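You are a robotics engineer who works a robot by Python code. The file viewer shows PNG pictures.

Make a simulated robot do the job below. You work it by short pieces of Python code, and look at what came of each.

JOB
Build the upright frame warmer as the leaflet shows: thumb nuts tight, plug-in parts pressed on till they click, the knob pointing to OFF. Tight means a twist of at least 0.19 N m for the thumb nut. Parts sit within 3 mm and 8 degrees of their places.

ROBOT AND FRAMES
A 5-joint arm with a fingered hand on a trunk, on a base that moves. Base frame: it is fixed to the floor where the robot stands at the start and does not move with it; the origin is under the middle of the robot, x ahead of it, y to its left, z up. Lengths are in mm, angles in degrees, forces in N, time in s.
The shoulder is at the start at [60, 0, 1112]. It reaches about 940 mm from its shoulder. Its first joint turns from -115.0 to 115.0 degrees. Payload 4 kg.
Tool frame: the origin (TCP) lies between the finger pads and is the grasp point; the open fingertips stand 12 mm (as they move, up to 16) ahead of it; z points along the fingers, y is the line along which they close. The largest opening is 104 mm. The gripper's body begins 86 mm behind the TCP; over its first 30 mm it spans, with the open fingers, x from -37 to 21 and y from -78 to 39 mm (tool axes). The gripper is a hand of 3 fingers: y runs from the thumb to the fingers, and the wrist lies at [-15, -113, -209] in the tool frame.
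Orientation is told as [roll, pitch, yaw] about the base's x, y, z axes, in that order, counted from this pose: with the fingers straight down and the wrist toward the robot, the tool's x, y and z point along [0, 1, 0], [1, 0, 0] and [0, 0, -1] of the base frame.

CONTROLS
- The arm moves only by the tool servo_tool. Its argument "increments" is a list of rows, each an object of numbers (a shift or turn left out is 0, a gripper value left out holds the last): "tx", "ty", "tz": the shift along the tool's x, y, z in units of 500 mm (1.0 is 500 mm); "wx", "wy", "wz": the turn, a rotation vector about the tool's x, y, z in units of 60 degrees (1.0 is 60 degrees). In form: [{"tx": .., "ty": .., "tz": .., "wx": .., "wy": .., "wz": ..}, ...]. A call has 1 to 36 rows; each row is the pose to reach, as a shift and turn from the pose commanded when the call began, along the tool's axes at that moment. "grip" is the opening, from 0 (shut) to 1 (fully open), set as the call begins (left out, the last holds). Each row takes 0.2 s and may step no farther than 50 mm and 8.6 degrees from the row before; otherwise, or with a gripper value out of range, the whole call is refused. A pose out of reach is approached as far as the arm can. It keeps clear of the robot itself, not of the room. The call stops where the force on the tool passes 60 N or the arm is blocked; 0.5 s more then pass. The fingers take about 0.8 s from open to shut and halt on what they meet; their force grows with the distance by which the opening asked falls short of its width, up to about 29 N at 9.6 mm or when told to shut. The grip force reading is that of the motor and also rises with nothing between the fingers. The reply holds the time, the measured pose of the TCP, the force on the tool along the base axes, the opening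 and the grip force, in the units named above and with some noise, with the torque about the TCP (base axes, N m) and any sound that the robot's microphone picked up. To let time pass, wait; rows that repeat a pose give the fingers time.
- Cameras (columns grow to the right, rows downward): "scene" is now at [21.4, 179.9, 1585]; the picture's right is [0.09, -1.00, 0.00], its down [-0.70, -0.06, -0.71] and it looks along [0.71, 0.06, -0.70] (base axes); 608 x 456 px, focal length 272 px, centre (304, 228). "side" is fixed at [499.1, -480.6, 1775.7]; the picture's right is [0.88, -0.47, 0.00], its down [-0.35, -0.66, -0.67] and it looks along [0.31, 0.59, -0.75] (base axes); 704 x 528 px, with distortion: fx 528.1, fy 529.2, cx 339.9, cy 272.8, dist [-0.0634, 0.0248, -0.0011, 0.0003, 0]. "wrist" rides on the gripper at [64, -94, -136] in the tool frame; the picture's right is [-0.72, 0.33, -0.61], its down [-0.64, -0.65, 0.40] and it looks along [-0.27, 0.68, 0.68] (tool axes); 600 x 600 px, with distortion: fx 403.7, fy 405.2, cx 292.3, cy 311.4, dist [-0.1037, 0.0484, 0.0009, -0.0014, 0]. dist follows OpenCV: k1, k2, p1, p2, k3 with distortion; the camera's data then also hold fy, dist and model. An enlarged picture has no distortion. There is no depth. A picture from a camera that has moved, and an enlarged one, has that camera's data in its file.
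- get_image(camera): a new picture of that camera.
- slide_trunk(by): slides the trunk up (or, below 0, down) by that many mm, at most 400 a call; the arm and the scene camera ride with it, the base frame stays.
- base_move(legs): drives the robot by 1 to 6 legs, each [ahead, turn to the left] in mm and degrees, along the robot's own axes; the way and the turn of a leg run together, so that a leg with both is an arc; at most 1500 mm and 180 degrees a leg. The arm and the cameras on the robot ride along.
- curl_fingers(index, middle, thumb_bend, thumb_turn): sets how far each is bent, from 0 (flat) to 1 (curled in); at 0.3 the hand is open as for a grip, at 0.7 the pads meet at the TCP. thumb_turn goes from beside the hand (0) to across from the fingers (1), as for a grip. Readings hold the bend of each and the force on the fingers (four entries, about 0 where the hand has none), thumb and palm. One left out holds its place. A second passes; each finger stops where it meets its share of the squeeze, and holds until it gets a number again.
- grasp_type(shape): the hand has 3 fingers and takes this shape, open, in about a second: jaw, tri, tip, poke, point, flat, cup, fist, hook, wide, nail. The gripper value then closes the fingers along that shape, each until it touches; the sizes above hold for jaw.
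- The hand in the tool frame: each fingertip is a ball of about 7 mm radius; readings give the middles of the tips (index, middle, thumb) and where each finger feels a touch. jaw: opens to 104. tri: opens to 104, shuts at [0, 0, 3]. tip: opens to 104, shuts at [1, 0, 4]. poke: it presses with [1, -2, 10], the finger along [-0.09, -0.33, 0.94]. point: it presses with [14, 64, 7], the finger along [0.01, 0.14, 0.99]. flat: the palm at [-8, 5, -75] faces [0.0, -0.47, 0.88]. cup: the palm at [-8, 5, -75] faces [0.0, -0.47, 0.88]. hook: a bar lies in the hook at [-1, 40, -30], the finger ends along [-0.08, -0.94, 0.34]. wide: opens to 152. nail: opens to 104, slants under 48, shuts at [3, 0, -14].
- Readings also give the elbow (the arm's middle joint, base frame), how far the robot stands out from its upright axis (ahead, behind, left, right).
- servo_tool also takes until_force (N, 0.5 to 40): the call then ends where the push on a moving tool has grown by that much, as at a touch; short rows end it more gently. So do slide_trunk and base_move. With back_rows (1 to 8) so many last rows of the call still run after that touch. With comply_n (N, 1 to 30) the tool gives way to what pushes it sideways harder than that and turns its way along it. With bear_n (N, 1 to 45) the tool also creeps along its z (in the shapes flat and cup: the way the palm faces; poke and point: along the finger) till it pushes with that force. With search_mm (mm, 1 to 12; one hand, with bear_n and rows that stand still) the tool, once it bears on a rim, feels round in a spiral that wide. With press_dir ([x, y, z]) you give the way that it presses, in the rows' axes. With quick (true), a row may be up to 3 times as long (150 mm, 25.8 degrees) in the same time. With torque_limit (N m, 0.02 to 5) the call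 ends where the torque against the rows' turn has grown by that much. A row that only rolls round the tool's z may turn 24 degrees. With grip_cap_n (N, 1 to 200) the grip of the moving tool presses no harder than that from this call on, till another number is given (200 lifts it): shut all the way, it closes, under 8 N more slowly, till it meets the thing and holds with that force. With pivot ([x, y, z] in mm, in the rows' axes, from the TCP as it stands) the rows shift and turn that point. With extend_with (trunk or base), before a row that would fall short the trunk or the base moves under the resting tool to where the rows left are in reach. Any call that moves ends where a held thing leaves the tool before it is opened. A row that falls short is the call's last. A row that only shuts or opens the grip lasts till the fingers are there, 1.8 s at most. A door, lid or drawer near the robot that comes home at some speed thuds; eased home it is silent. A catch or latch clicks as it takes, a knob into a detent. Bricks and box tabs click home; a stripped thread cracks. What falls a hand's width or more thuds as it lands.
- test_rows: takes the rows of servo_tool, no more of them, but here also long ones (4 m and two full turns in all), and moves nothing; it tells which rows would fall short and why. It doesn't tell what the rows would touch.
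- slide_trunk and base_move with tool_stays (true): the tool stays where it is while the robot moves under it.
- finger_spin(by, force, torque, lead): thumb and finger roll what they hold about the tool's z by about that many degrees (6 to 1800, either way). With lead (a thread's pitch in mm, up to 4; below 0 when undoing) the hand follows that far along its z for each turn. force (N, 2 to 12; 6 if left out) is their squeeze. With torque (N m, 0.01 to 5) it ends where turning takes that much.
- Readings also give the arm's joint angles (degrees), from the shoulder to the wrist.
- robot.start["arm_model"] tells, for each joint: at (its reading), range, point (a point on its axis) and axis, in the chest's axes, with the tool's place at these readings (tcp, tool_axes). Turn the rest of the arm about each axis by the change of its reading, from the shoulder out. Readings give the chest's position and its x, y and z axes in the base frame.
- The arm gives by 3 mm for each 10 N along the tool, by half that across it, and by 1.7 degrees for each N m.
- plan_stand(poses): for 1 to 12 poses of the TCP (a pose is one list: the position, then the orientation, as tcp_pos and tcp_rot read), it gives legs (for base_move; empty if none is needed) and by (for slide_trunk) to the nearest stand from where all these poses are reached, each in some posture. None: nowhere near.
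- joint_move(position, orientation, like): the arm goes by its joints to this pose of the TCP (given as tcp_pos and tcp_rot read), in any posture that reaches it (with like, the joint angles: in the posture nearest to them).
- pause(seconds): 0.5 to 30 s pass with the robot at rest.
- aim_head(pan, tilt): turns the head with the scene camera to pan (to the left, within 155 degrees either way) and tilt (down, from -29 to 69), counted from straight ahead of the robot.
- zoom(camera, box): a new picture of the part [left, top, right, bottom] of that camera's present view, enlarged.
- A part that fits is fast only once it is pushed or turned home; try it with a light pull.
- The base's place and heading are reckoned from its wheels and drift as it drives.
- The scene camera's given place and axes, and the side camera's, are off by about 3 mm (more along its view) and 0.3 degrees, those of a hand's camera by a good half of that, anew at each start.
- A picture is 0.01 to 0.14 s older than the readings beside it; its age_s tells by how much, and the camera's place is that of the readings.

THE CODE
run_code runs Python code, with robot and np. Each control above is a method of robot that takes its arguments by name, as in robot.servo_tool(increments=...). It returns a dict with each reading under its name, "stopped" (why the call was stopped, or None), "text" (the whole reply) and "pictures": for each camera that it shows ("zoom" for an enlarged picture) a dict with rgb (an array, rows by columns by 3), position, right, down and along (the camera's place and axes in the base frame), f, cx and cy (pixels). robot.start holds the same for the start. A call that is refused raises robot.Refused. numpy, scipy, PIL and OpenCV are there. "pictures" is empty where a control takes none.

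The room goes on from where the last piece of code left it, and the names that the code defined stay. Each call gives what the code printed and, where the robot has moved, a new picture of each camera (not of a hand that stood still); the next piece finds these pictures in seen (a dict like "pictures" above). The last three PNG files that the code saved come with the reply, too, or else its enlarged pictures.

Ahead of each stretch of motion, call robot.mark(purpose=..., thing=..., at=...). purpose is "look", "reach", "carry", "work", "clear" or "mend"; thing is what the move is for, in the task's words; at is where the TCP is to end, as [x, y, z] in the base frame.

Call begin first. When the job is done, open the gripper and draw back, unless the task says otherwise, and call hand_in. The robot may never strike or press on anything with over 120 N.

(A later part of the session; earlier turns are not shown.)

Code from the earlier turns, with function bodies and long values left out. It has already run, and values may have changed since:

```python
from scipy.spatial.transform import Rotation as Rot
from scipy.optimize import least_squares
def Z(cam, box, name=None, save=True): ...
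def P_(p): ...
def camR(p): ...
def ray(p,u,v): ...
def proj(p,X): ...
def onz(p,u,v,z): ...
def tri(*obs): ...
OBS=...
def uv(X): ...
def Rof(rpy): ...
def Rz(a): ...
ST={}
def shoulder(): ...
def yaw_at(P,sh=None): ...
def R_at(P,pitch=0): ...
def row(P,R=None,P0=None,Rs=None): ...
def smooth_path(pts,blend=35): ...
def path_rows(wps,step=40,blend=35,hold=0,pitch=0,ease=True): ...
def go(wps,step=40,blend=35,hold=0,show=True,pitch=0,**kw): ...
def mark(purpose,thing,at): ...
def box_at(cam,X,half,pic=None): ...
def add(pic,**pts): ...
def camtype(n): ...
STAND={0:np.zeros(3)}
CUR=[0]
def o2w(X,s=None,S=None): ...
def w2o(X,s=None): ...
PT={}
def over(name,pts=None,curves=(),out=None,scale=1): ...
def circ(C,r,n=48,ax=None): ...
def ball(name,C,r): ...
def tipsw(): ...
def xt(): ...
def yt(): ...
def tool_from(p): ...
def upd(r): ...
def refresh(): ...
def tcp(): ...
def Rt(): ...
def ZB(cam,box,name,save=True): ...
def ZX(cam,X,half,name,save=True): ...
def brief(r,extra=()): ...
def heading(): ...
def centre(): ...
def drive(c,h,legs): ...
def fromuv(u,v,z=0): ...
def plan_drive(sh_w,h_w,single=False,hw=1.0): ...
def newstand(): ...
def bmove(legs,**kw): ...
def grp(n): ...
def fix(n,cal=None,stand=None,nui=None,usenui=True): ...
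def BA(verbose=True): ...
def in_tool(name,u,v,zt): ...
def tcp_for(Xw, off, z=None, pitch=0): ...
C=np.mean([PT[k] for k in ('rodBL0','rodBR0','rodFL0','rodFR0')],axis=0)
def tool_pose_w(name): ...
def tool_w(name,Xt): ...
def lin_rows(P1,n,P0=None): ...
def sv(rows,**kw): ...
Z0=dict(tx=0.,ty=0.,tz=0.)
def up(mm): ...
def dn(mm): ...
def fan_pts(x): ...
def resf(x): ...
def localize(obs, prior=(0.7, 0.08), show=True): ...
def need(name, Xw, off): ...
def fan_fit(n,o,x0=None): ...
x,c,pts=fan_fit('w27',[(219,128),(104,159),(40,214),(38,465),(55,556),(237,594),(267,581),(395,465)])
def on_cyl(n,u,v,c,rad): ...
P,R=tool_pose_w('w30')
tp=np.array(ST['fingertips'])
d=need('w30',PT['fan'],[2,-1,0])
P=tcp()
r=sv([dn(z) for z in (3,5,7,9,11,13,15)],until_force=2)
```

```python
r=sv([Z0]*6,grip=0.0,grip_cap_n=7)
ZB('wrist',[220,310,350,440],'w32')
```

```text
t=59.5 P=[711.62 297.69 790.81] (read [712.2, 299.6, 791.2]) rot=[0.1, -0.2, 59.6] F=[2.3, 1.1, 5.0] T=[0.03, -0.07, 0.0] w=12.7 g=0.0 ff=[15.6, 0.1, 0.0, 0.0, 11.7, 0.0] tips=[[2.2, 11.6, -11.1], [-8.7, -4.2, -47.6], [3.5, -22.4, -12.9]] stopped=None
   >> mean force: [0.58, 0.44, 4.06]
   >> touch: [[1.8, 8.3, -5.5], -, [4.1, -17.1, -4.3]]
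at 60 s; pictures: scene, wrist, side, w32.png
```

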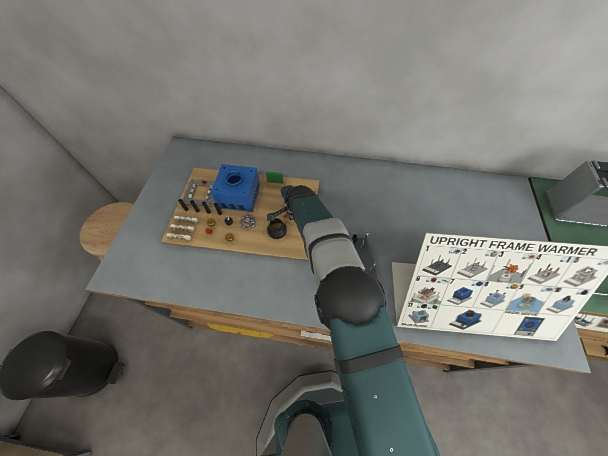

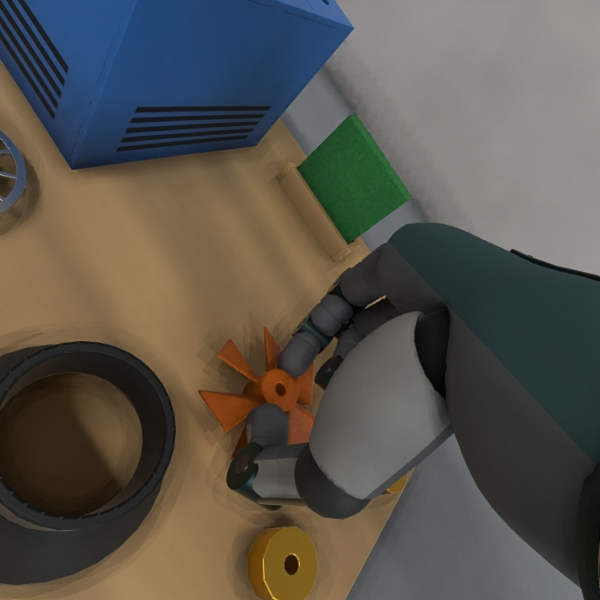

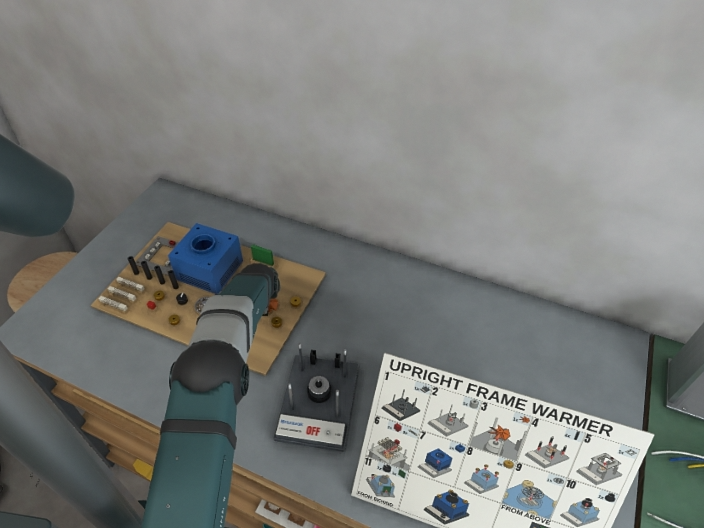

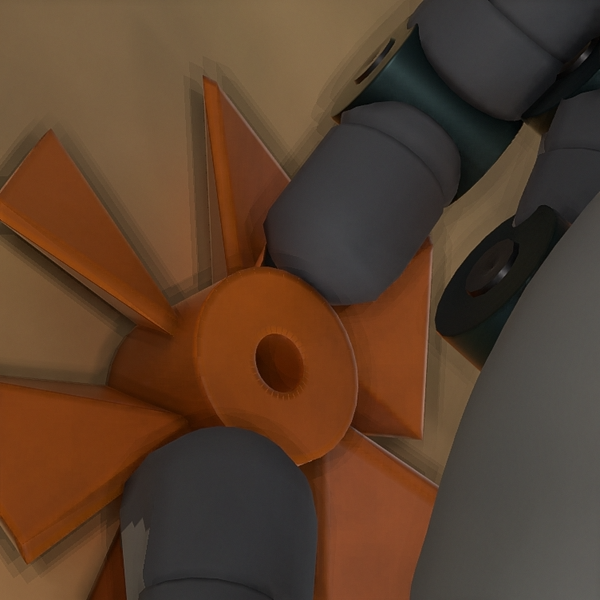

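```python
r=sv([up(2),up(4),up(6),up(9),up(12),up(12),up(12)])
ZB('wrist',[190,300,350,460],'w33')
```

```text
t=61.2 P=[711.02 298.56 800.7 ] (read [710.6, 299.0, 800.1]) rot=[0.1, 0.1, 59.5] F=[0.1, 0.1, 0.7] T=[-0.01, 0.02, -0.06] w=9.2 g=2.6 ff=[8.0, 0.0, 0.0, 0.0, 5.0, 0.0] tips=[[2.9, 9.7, -12.6], [-8.6, -3.9, -55.8], [3.5, -16.8, -15.0]] stopped=None
   >> mean force: [0.14, 0.35, 0.25]
   >> touch: [[2.9, 4.5, -6.8], -, [1.2, -12.4, -8.8]]
at 61 s; pictures: scene, wrist, side, w33.png
```

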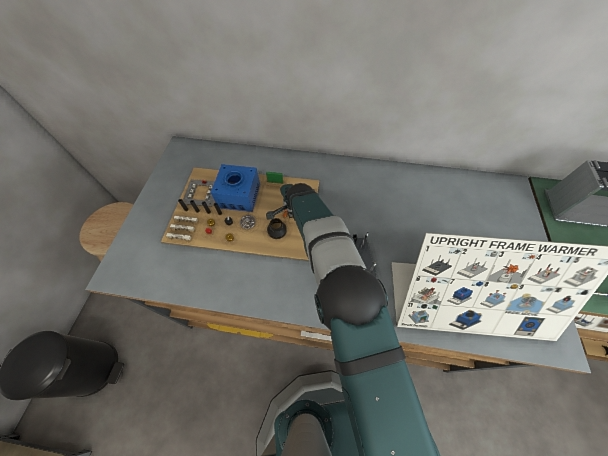

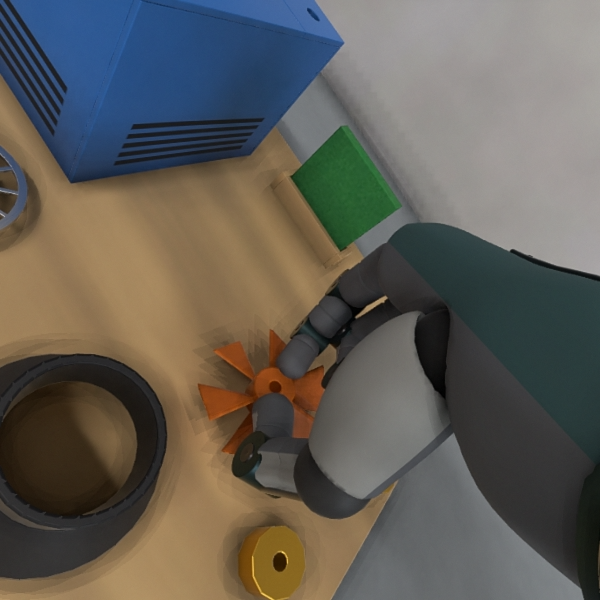

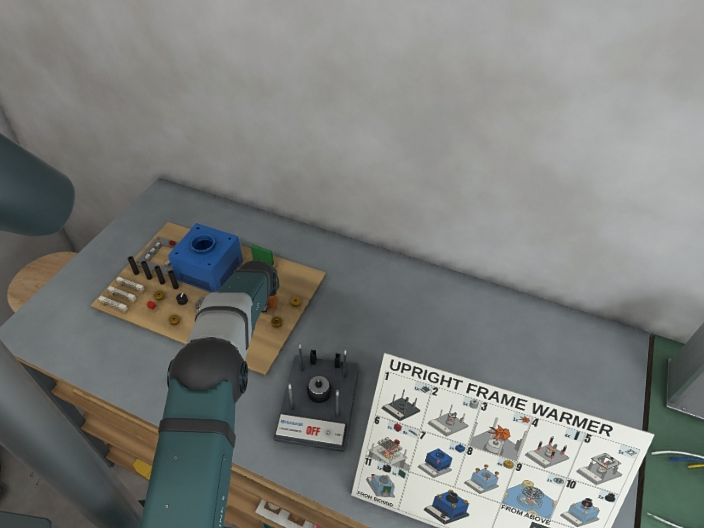

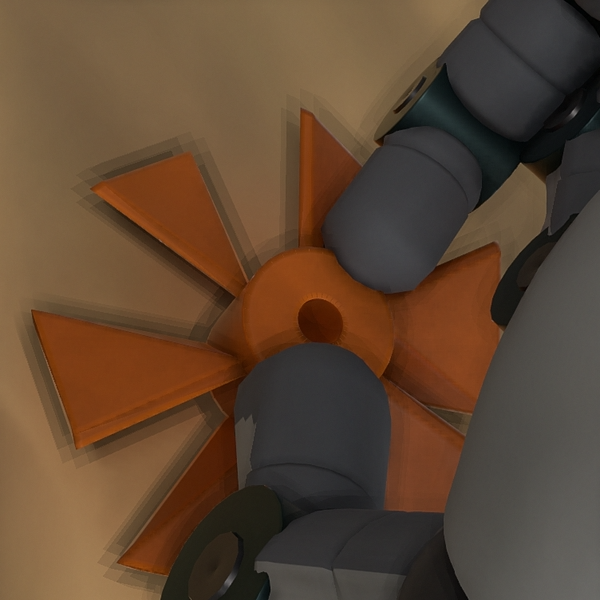

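```python
k_=np.radians(np.arange(6)*60)
FANM=np.r_[np.c_[29.27*np.cos(k_),29.27*np.sin(k_),np.full(6,0.9)],np.c_[29.27*np.cos(k_+np.radians(38)),29.27*np.sin(k_+np.radians(38)),np.full(6,11.9)],[[0,0,15.7]]]
def fan6(n,o,hub):
    q=fix(n); P,R=tool_pose_w(n)
    def f(x): return x[:3]+FANM@(Rot.from_rotvec(np.radians([x[3],x[4],0])).as_matrix()@Rz(x[5])).T
    def res(x):
        pp=proj(q,f(x)); return np.r_[np.concatenate([(pp[:12]-u)[np.argmin(np.linalg.norm(pp[:12]-u,axis=1))] for u in o]),pp[12]-hub]
    c0=P+R@[2,-3,4]
    s=min((least_squares(res,[*c0,tx,ty,a]) for a in range(0,60,15) for tx in (-12,0,12) for ty in (-12,0,12)),key=lambda s:s.cost)
    x=s.x; X=f(x); ax=(X[12]-x[:3])/15.7
    print('cost',s.cost,'bottom centre in tool',(x[:3]-P)@R,'top',(X[12]-P)@R,'axis in tool (deg)',np.degrees(np.arcsin(ax@R))[:2],'lowest z',X[:,2].min())
    return x,X
x,X=fan6('w33',[(303,109),(192,153),(90,188),(32,311),(77,447),(117,565),(498,243)],(320,320))
over('w33',pts=X,out='a')
```

```text
cost 6.044017366156789 bottom centre in tool [ 0.96 -4.22  6.31] top [ 5.13 -5.1  -8.81] axis in tool (deg) [15.4  -3.23] lowest z 787.3486963394938
at 61 s; pictures: a.png
```

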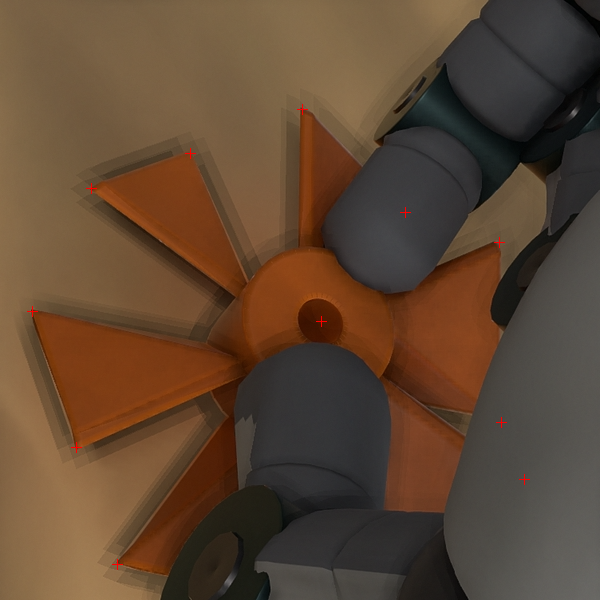

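```python
r=sv([dn(3),dn(6),dn(8)],grip=0.0,grip_cap_n=2.5)
r=sv([Z0]*8,bear_n=4)
ZB('wrist',[190,300,350,460],'w34')
```

```text
t=62.3 P=[711.23 297.81 796.86] (read [711.8, 298.3, 797.2]) rot=[0.3, -0.1, 59.3] F=[3.5, -0.1, 6.8] T=[0.04, 0.15, -0.02] w=9.3 g=1.8 ff=[39.2, 0.0, 0.0, 0.0, 7.4, 0.0] tips=[[2.9, 9.7, -12.6], [-8.8, -3.5, -53.8], [3.5, -16.8, -15.0]] stopped=None
   >> touch: [[2.5, 6.2, -5.8], -, [-0.2, -12.4, -7.9]]
t=64.1 P=[709.81 298.57 796.42] (read [709.8, 299.0, 796.1]) rot=[0.3, -0.1, 59.3] F=[1.7, 0.5, 5.9] T=[0.05, 0.13, -0.03] w=9.3 g=2.3 ff=[35.9, 0.0, 0.1, 0.0, 6.7, 0.0] tips=[[2.9, 9.7, -12.6], [-10.0, -3.7, -53.5], [3.5, -16.8, -15.0]] stopped=None
   >> mean force: [1.49, 0.44, 4.07]
   >> touch: [[2.8, 5.9, -5.8], -, [-0.3, -11.2, -8.0]]
at 64 s; pictures: scene, wrist, side, w34.png
```

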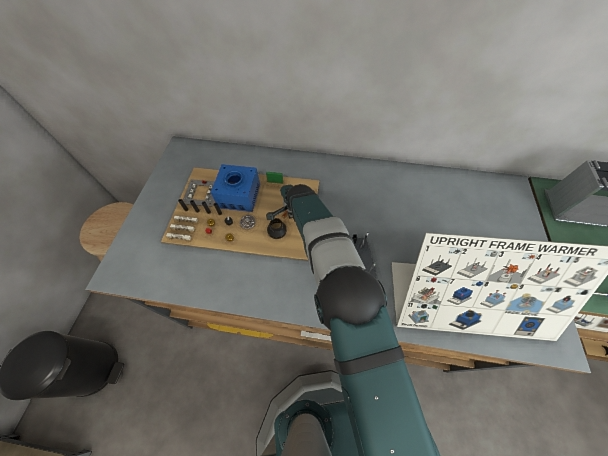

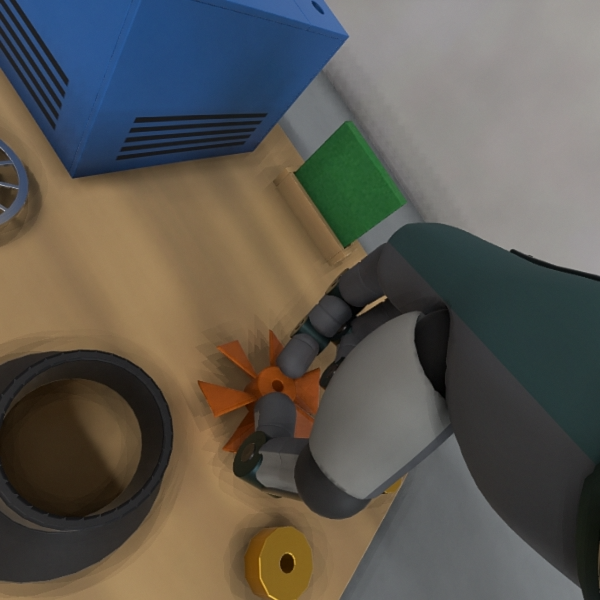

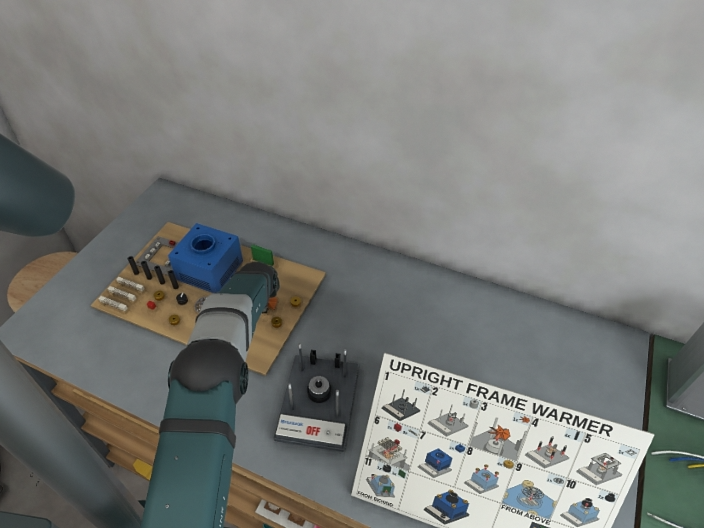

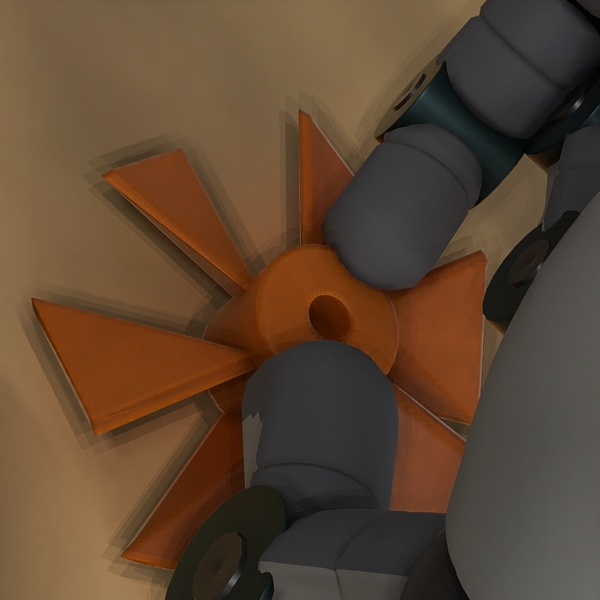

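```python
x,X=fan6('w34',[(301,109),(186,150),(103,175),(32,299),(96,434),(121,558),(483,252),(473,425)],(330,318))
print(X[:,2])
P,R=tool_pose_w('w34'); print((X-P)@R)
ZX('side',PT['fan'],58.7,'s34')
```

```text
cost 19.85070345012464 bottom centre in tool [ 1.77 -4.13  7.33] top [ 4.04 -3.76 -8.2 ] axis in tool (deg) [8.28 1.38] lowest z 786.2516906365653
[793.7  790.17 786.44 786.25 789.78 793.51 802.61 798.44 796.69 799.12 803.29 805.04 804.62]
[[-25.59   5.2    2.66]
 [ -3.94  24.57   6.29]
 [ 23.55  15.25  10.06]
 [ 29.4  -13.43  10.21]
 [  7.75 -32.79   6.59]
 [-19.74 -23.48   2.82]
 [-12.56  20.57  -6.19]
 [ 16.35  22.33  -1.94]
 [ 32.39  -2.09  -0.19]
 [ 19.54 -28.27  -2.7 ]
 [ -9.37 -30.02  -6.95]
 [-25.42  -5.61  -8.69]
 [  4.04  -3.76  -8.2 ]]
at 64 s; pictures: s34.png
```

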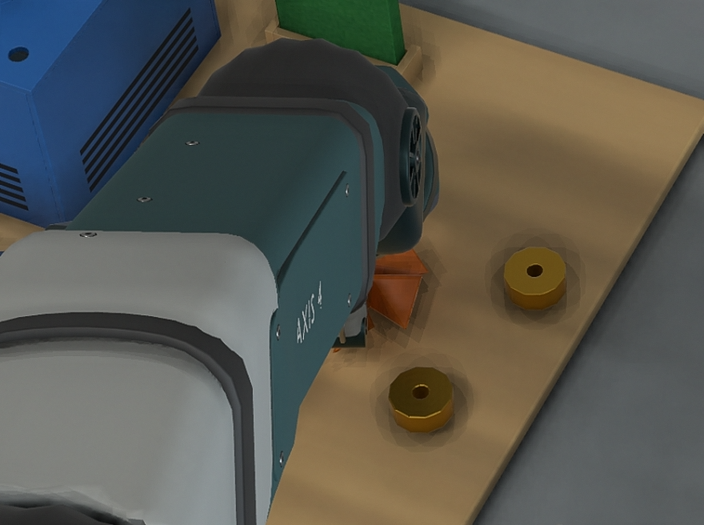

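```python
r=sv([up(1),up(1),up(1),up(1)],grip=0.24,grip_cap_n=6)
ZB('wrist',[190,300,350,460],'w35')
```

```text
t=66.5 P=[710.22 296.05 793.97] (read [711.1, 298.6, 793.5]) rot=[0.3, -0.1, 59.3] F=[-0.1, 0.1, 0.3] T=[0.0, 0.0, 0.01] w=25.2 g=0.1 ff=[0.0, 0.0, 0.1, 0.0, 0.1, 0.0] tips=[[1.4, 19.6, -13.2], [-8.8, -4.6, -47.5], [2.4, -21.6, -13.9]] stopped=None
   >> mean force: [0.21, -0.35, -0.36]
at 67 s; pictures: scene, wrist, side, w35.png
```

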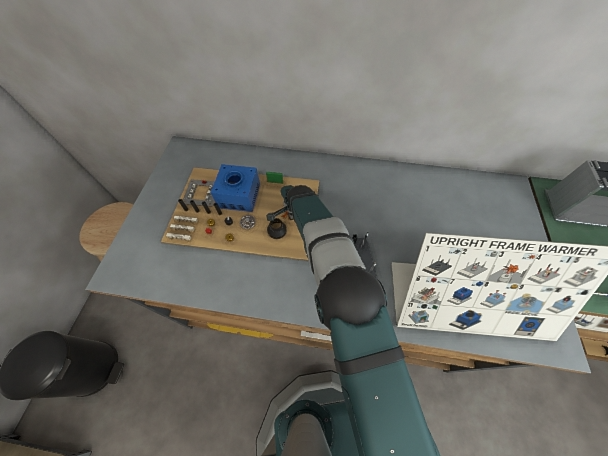

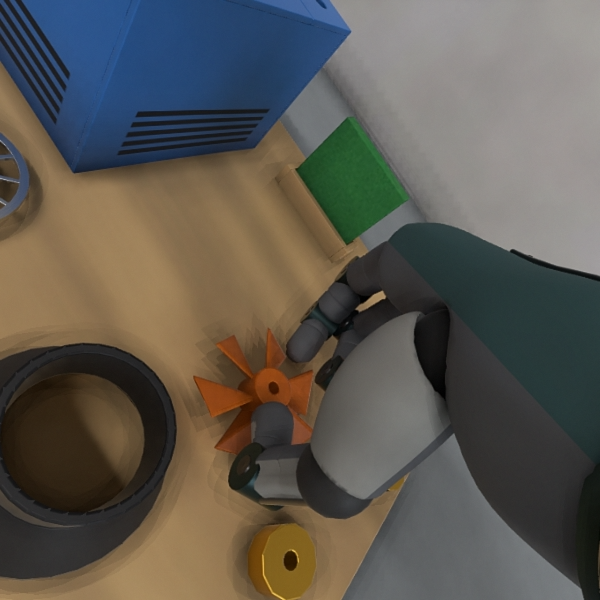

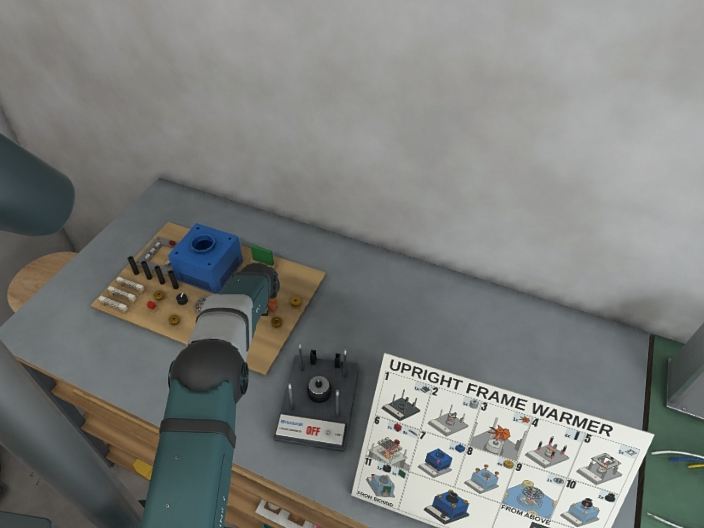

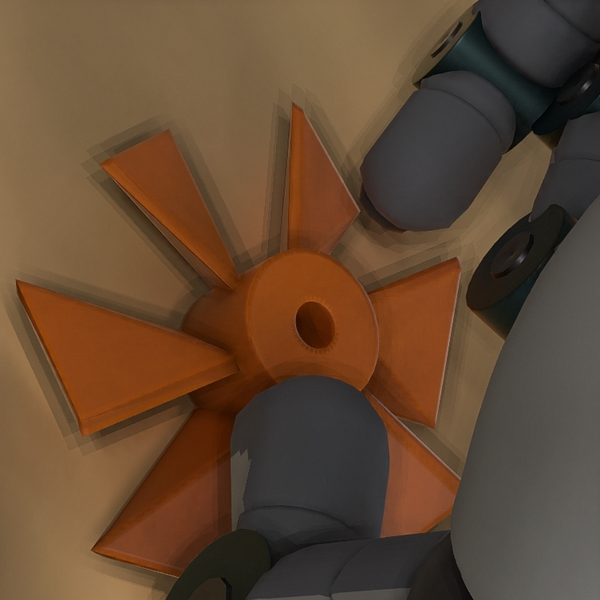

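```python
x,X=fan6('w35',[(295,102),(360,212),(169,129),(102,162),(17,280),(83,434),(92,549),(458,258),(435,428)],(315,325))
print(X[:,2]); P,R=tool_pose_w('w35'); t=(X-P)@R; print(t); c=t[12]; print(np.degrees(np.arctan2(t[:12,0]-c[0],t[:12,1]-c[1])))
```

```text
cost 4.274378809086265 bottom centre in tool [ 4.92 -5.04  8.23] top [ 4.98 -4.99 -7.47] axis in tool (deg) [0.2  0.19] lowest z 786.56913213765
[786.63 786.57 786.58 786.64 786.7  786.69 797.58 797.56 797.61 797.68 797.7  797.65 801.43]
[[ -0.86  23.66   7.41]
 [ 26.88  14.32   7.47]
 [ 32.67 -14.37   7.4 ]
 [ 10.71 -33.73   7.26]
 [-17.03 -24.39   7.19]
 [-22.81   4.3    7.26]
 [ 18.07  21.17  -3.54]
 [ 34.18  -3.27  -3.56]
 [ 21.08 -29.44  -3.69]
 [ -8.14 -31.17  -3.8 ]
 [-24.25  -6.73  -3.78]
 [-11.15  19.44  -3.64]
 [  4.98  -4.99  -7.47]]
[ -11.52   48.61  108.73  168.72 -131.4   -71.52   26.59   86.63  146.64 -153.38  -93.42  -33.43]
at 67 s; pictures: none, as the robot has not moved
```

```python
def tl(x,y,z): return dict(tx=x/500,ty=y/500,tz=z/500)
P=tcp(); d=Rt()@np.array([2.0,-3.5,2.0])
r=sv([row(P+d)]*2)
r=sv([Z0]*8,grip=0.0,grip_cap_n=6)
ZB('wrist',[190,300,350,460],'w36')
```

```text
t=67.3 P=[706.82 295.5  792.  ] (read [706.6, 295.7, 790.7]) rot=[0.0, -0.1, 59.8] F=[-0.1, -0.3, 0.1] T=[0.01, 0.03, -0.02] w=25.2 g=0.1 ff=[0.0, 0.1, 0.0, 0.1, 0.0, 0.1] tips=[[1.4, 19.6, -13.2], [-8.8, -4.6, -47.5], [2.4, -21.6, -13.9]] stopped=None
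t=69.5 P=[705.56 294.57 793.35] (read [705.3, 296.3, 793.2]) rot=[0.0, -0.1, 59.8] F=[-0.4, 0.0, 2.6] T=[0.0, 0.01, 0.04] w=10.9 g=5.9 ff=[6.9, 0.0, 0.1, 0.0, 7.8, 0.1] tips=[[3.5, 12.0, -12.7], [-9.3, -3.3, -58.1], [3.1, -14.8, -15.0]] stopped=None
   >> mean force: [0.02, -0.27, 0.92]
   >> touch: [[0.9, 6.6, -8.8], -, [1.8, -9.5, -8.4]]
at 70 s; pictures: scene, wrist, side, w36.png
```

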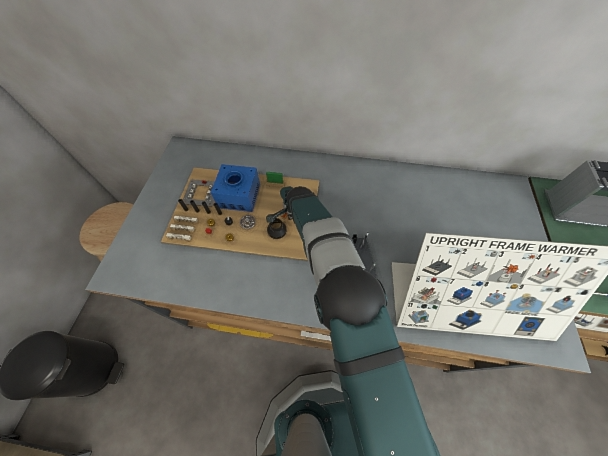

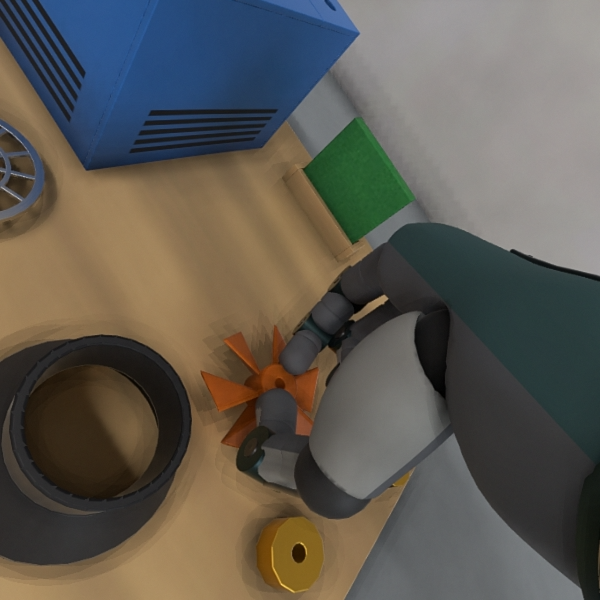

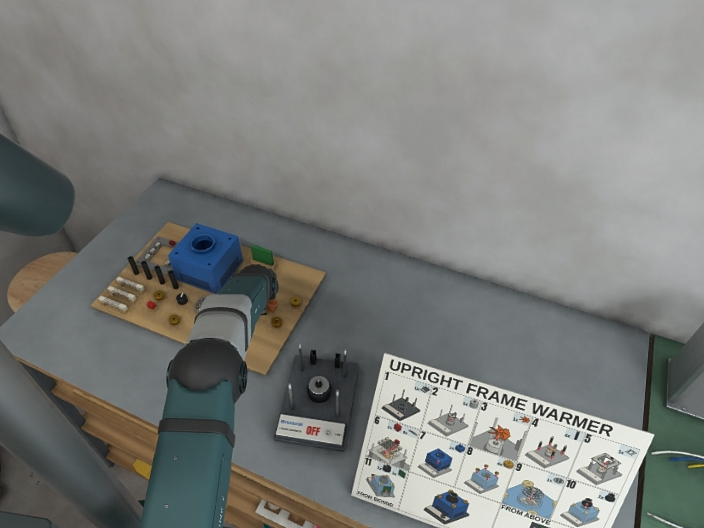

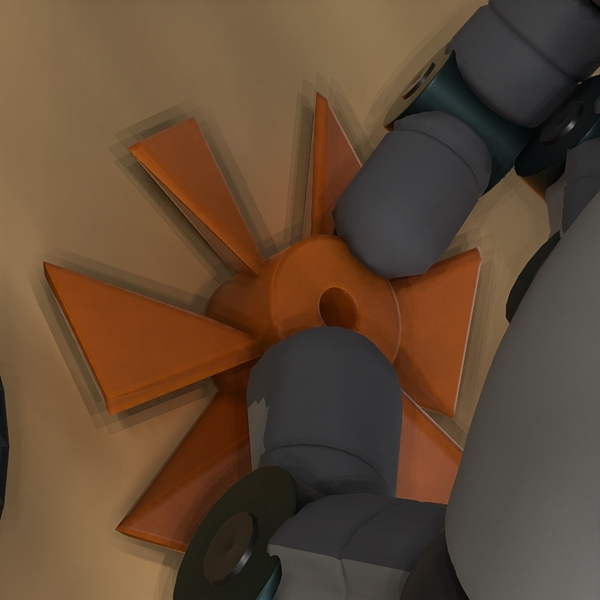

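```python
mark('carry','fan',[*w2o(C)[:2],820])
r=sv([up(3),up(7),up(13),up(20),up(20),up(20)])
ZB('wrist',[190,300,350,460],'w37')
```

```text
t=71.0 P=[708.39 295.17 814.11] (read [706.9, 296.1, 813.2]) rot=[0.0, -0.1, 59.8] F=[0.0, 0.2, -0.2] T=[0.03, -0.01, -0.02] w=10.5 g=6.3 ff=[5.3, 0.0, 0.0, 0.0, 5.5, 0.0] tips=[[3.5, 12.0, -12.7], [-9.3, -3.3, -58.1], [3.1, -14.8, -15.0]] stopped=None
   >> mean force: [0.12, -0.19, 0.26]
   >> touch: [[1.7, 7.1, -8.7], -, [1.8, -10.2, -7.6]]
at 71 s; pictures: scene, wrist, side, w37.png
```

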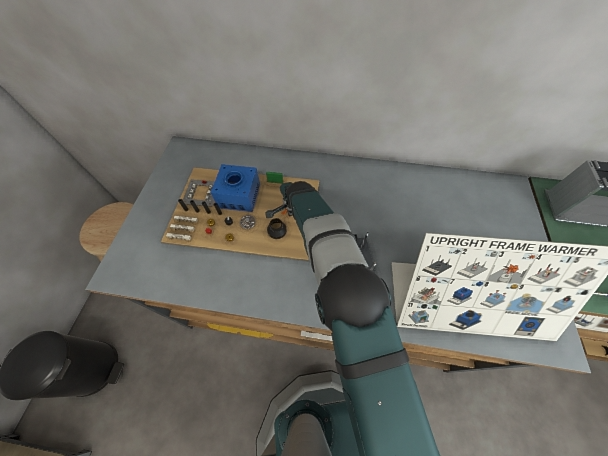

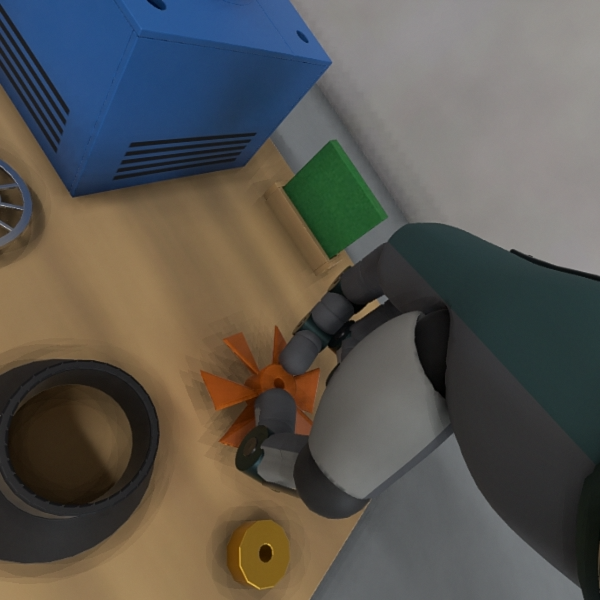

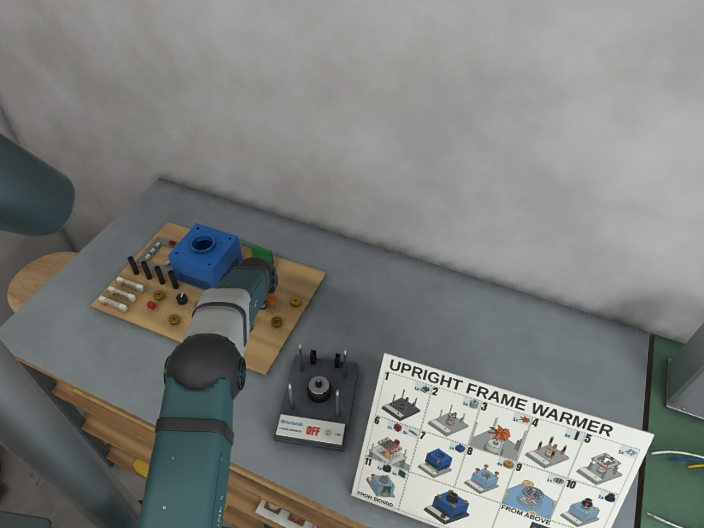

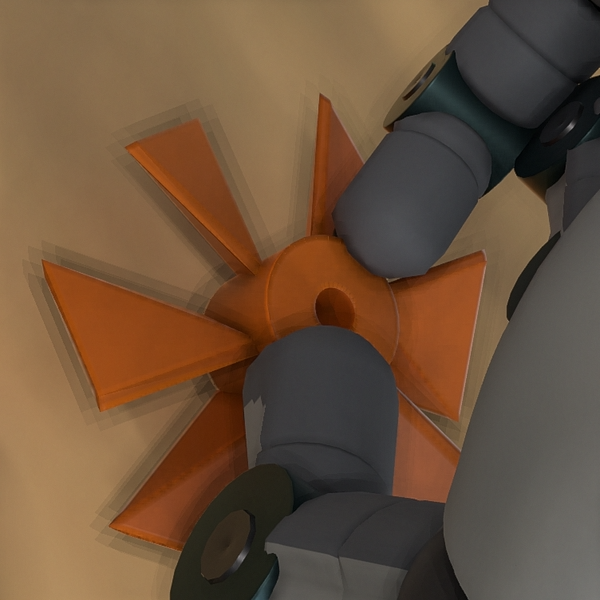

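```python
x,X=fan6('w37',[(321,93),(198,120),(126,147),(42,260),(101,411),(110,526),(484,251),(460,420)],(335,310))
P,R=tool_pose_w('w37'); fb=(x[:3]-P)@R
SH=np.r_[C[:2],839.6]
H=tcp_for(SH+[0,0,9],fb); P=tcp()
r=go([[P[0],P[1],930],[H[0],H[1],930],H],step=28,blend=22,hold=1)
ZB('wrist',[180,300,350,470],'w38'); ZB('wrist',[170,190,320,340],'w39'); ZB('wrist',[0,380,220,600],'w40')
for n,ks in (('w39',['rodBL','rodBL0']),('w40',['rodFL','rodFL0','panBL']),('w38',['rodFL'])):
    for k in ks: print(n,k,proj(fix(n),PT[k]))
print(proj(fix('w38'),SH))
```

```text
cost 4.97037884781931 bottom centre in tool [ 3.26 -2.09  7.47] top [ 3.84 -2.36 -8.22] axis in tool (deg) [ 2.11 -1.01] lowest z 806.2693513240932
t=74.7 P=[714.97  27.99 854.66] (read [715.3, 27.7, 855.2]) rot=[0.1, 0.2, 44.8] F=[0.7, 0.3, -0.4] T=[0.05, -0.02, 0.02] w=10.3 g=5.9 ff=[6.5, 0.1, 0.0, 0.0, 6.5, 0.0] tips=[[3.5, 12.0, -12.7], [-9.3, -3.3, -58.1], [3.1, -14.8, -15.0]] stopped=None
   >> touch: [[0.6, 6.9, -7.4], -, [-0.2, -9.4, -8.0]]
   err [ 0.3   2.07 -1.41]
w39 rodBL [381.21  97.48]
w39 rodBL0 [-12.14 493.7 ]
w40 rodFL [454.14 118.01]
w40 rodFL0 [214.15 246.2 ]
w40 panBL [  8.96 341.28]
w38 rodFL [-52.79 437.12]
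[251.43 358.46]
at 75 s; pictures: scene, wrist, side, w38.png, w39.png, w40.png
```

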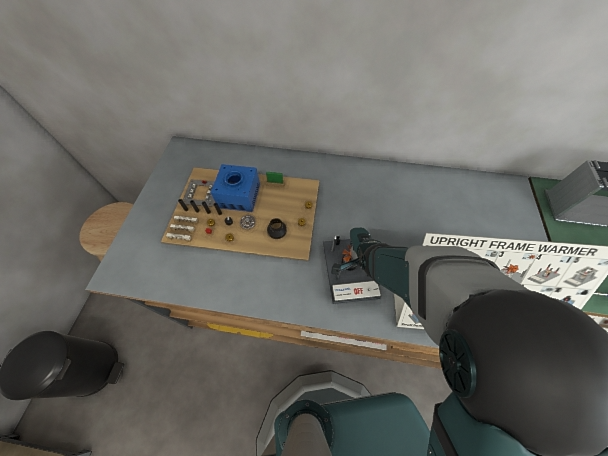

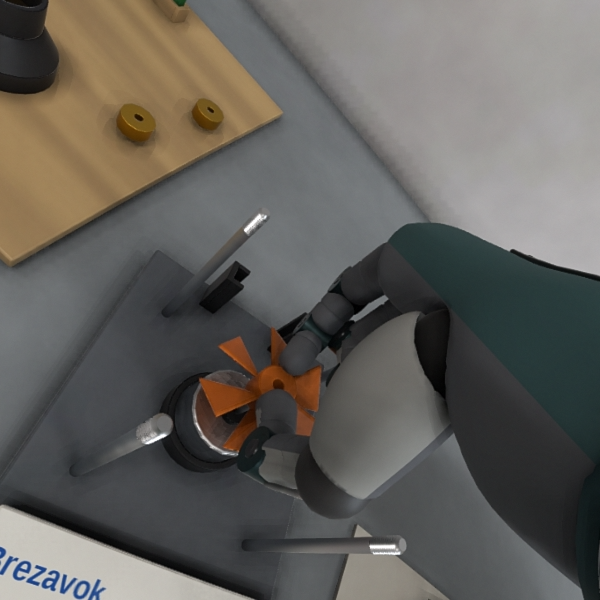

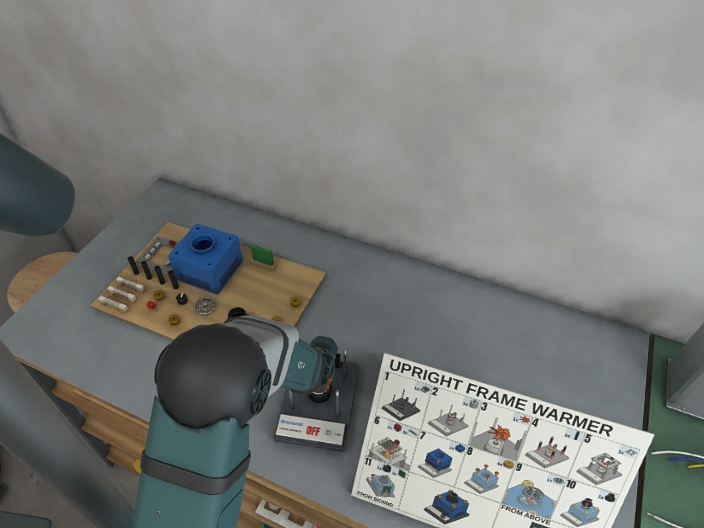

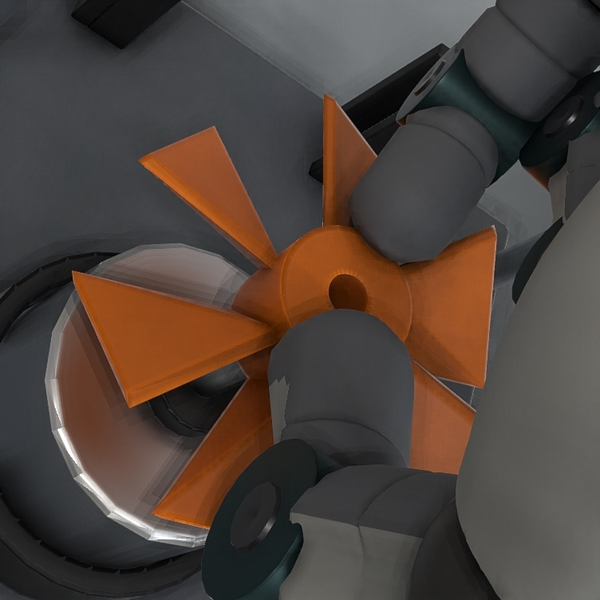

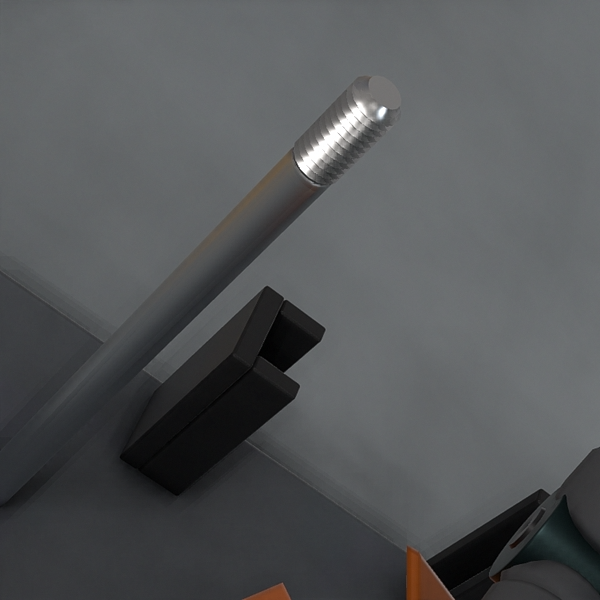

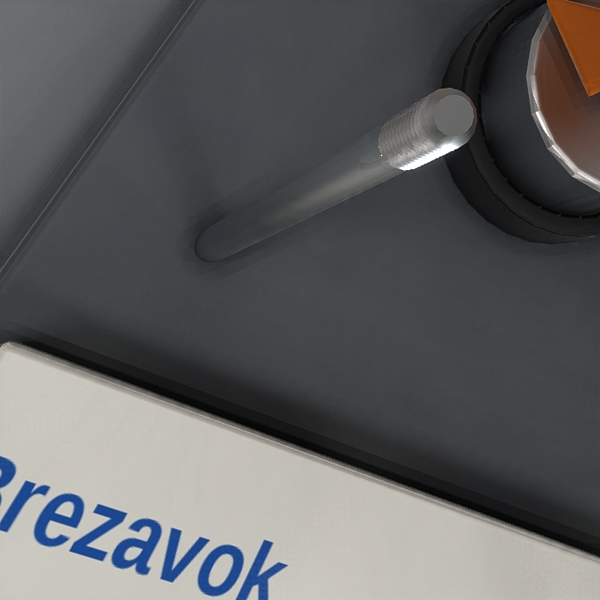

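```python
ZB('wrist',[330,480,450,600],'w41')
localize([('w39','rodBL',384.5,91),('w40','rodFL',454,114),('w40','rodFL0',212,245)])
x,X=fan6('w38',[(329,95),(215,126),(138,160),(72,272),(131,407),(153,515),(495,226),(485,388)],(348,293))
print('hole minus shaft',x[:3]-SH, X[12]-SH)
print(proj(fix('w41'),PT['rodFR']))
over('w38',curves=[circ([C[0],C[1],823],20.5),circ([C[0],C[1],823],7)]+[circ([C[0],C[1],z],2.4) for z in (827,839.6)],pts=X,out='a',scale=1.5)
```

```text
pose error [ 0.25 -0.22 -0.83 -0.01 -0.02  0.03] px [-1.   -0.09  0.28  0.56  0.99 -0.42]
cost 14.812349471867096 bottom centre in tool [ 1.75 -2.37  7.56] top [ 3.74 -2.82 -8.01] axis in tool (deg) [ 7.29 -1.66] lowest z 843.4486577971417
hole minus shaft [1.43 0.61 6.72] [-0.27  1.71 22.28]
[356.05 318.04]
at 75 s; pictures: w41.png, a.png
```

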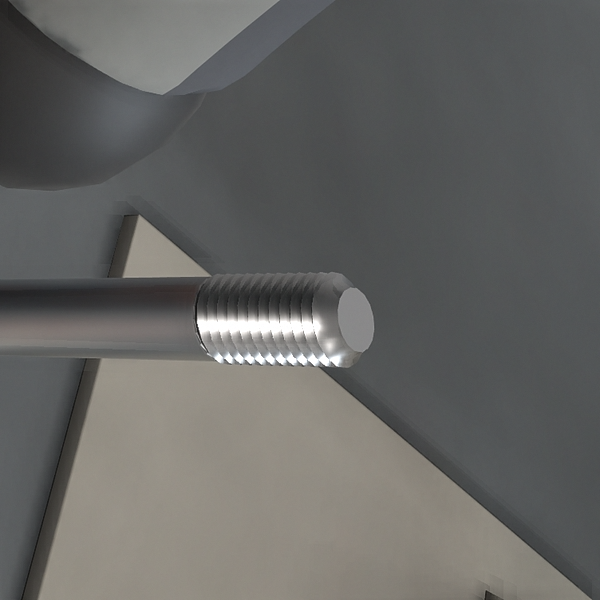

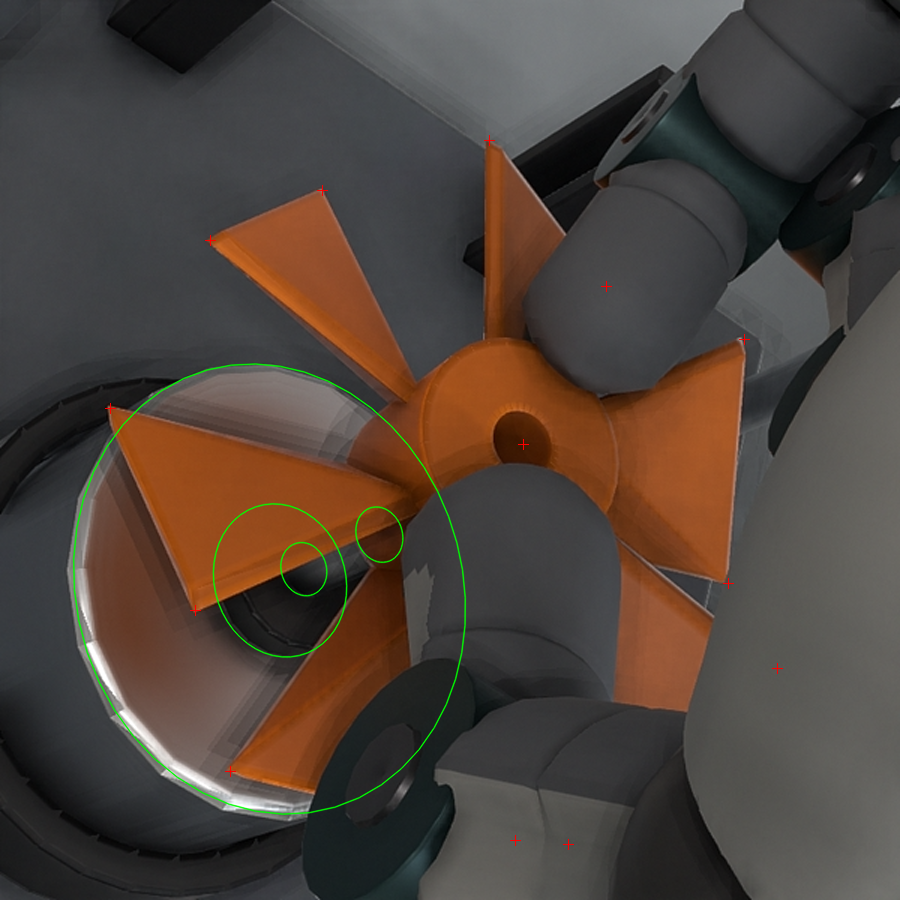

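```python
mark('work','fan',tcp()-[0,0,19])
P=tcp(); c0=Rz(STAND[CUR[0]][2]).T@np.array([-1.43,-0.61,0])+0.55*xt()
rows=[row(P+c0+[0,0,-dz]+sx*xt()) for dz,sx in ((3,0),(6,0),(8,0),(10,-0.5),(12,-1.2),(14,-1.8),(16,-2.1),(18,-2.1),(20,-2.1),(22,-2.1))]
r=sv(rows,until_force=5); print('down',P[2]-tcp()[2])
ZB('wrist',[180,300,350,470],'w42')
```

```text
t=77.3 P=[714.74  23.81 835.09] (read [714.2, 26.4, 836.5]) rot=[0.1, 0.2, 44.8] F=[1.5, -0.8, 2.4] T=[-0.01, 0.02, 0.01] w=10.9 g=6.1 ff=[7.8, 0.0, 0.0, 0.0, 8.7, 0.1] tips=[[3.5, 12.0, -12.7], [-9.3, -3.3, -58.1], [2.2, -15.3, -15.5]] stopped=stopped in row 10: the force on the tool changed by as much as was asked; the commanded pose now lies on the row's line, as far along as the tool got
   >> touch: [[1.2, 6.7, -8.3], -, [0.9, -9.6, -8.0]]
   >> heard: snap
   >> stopped in row 10: the force on the tool changed by as much as was asked; the commanded pose now lies on the row's line, as far along as the tool got
down 19.572261154044213
at 77 s; pictures: scene, wrist, side, w42.png
```

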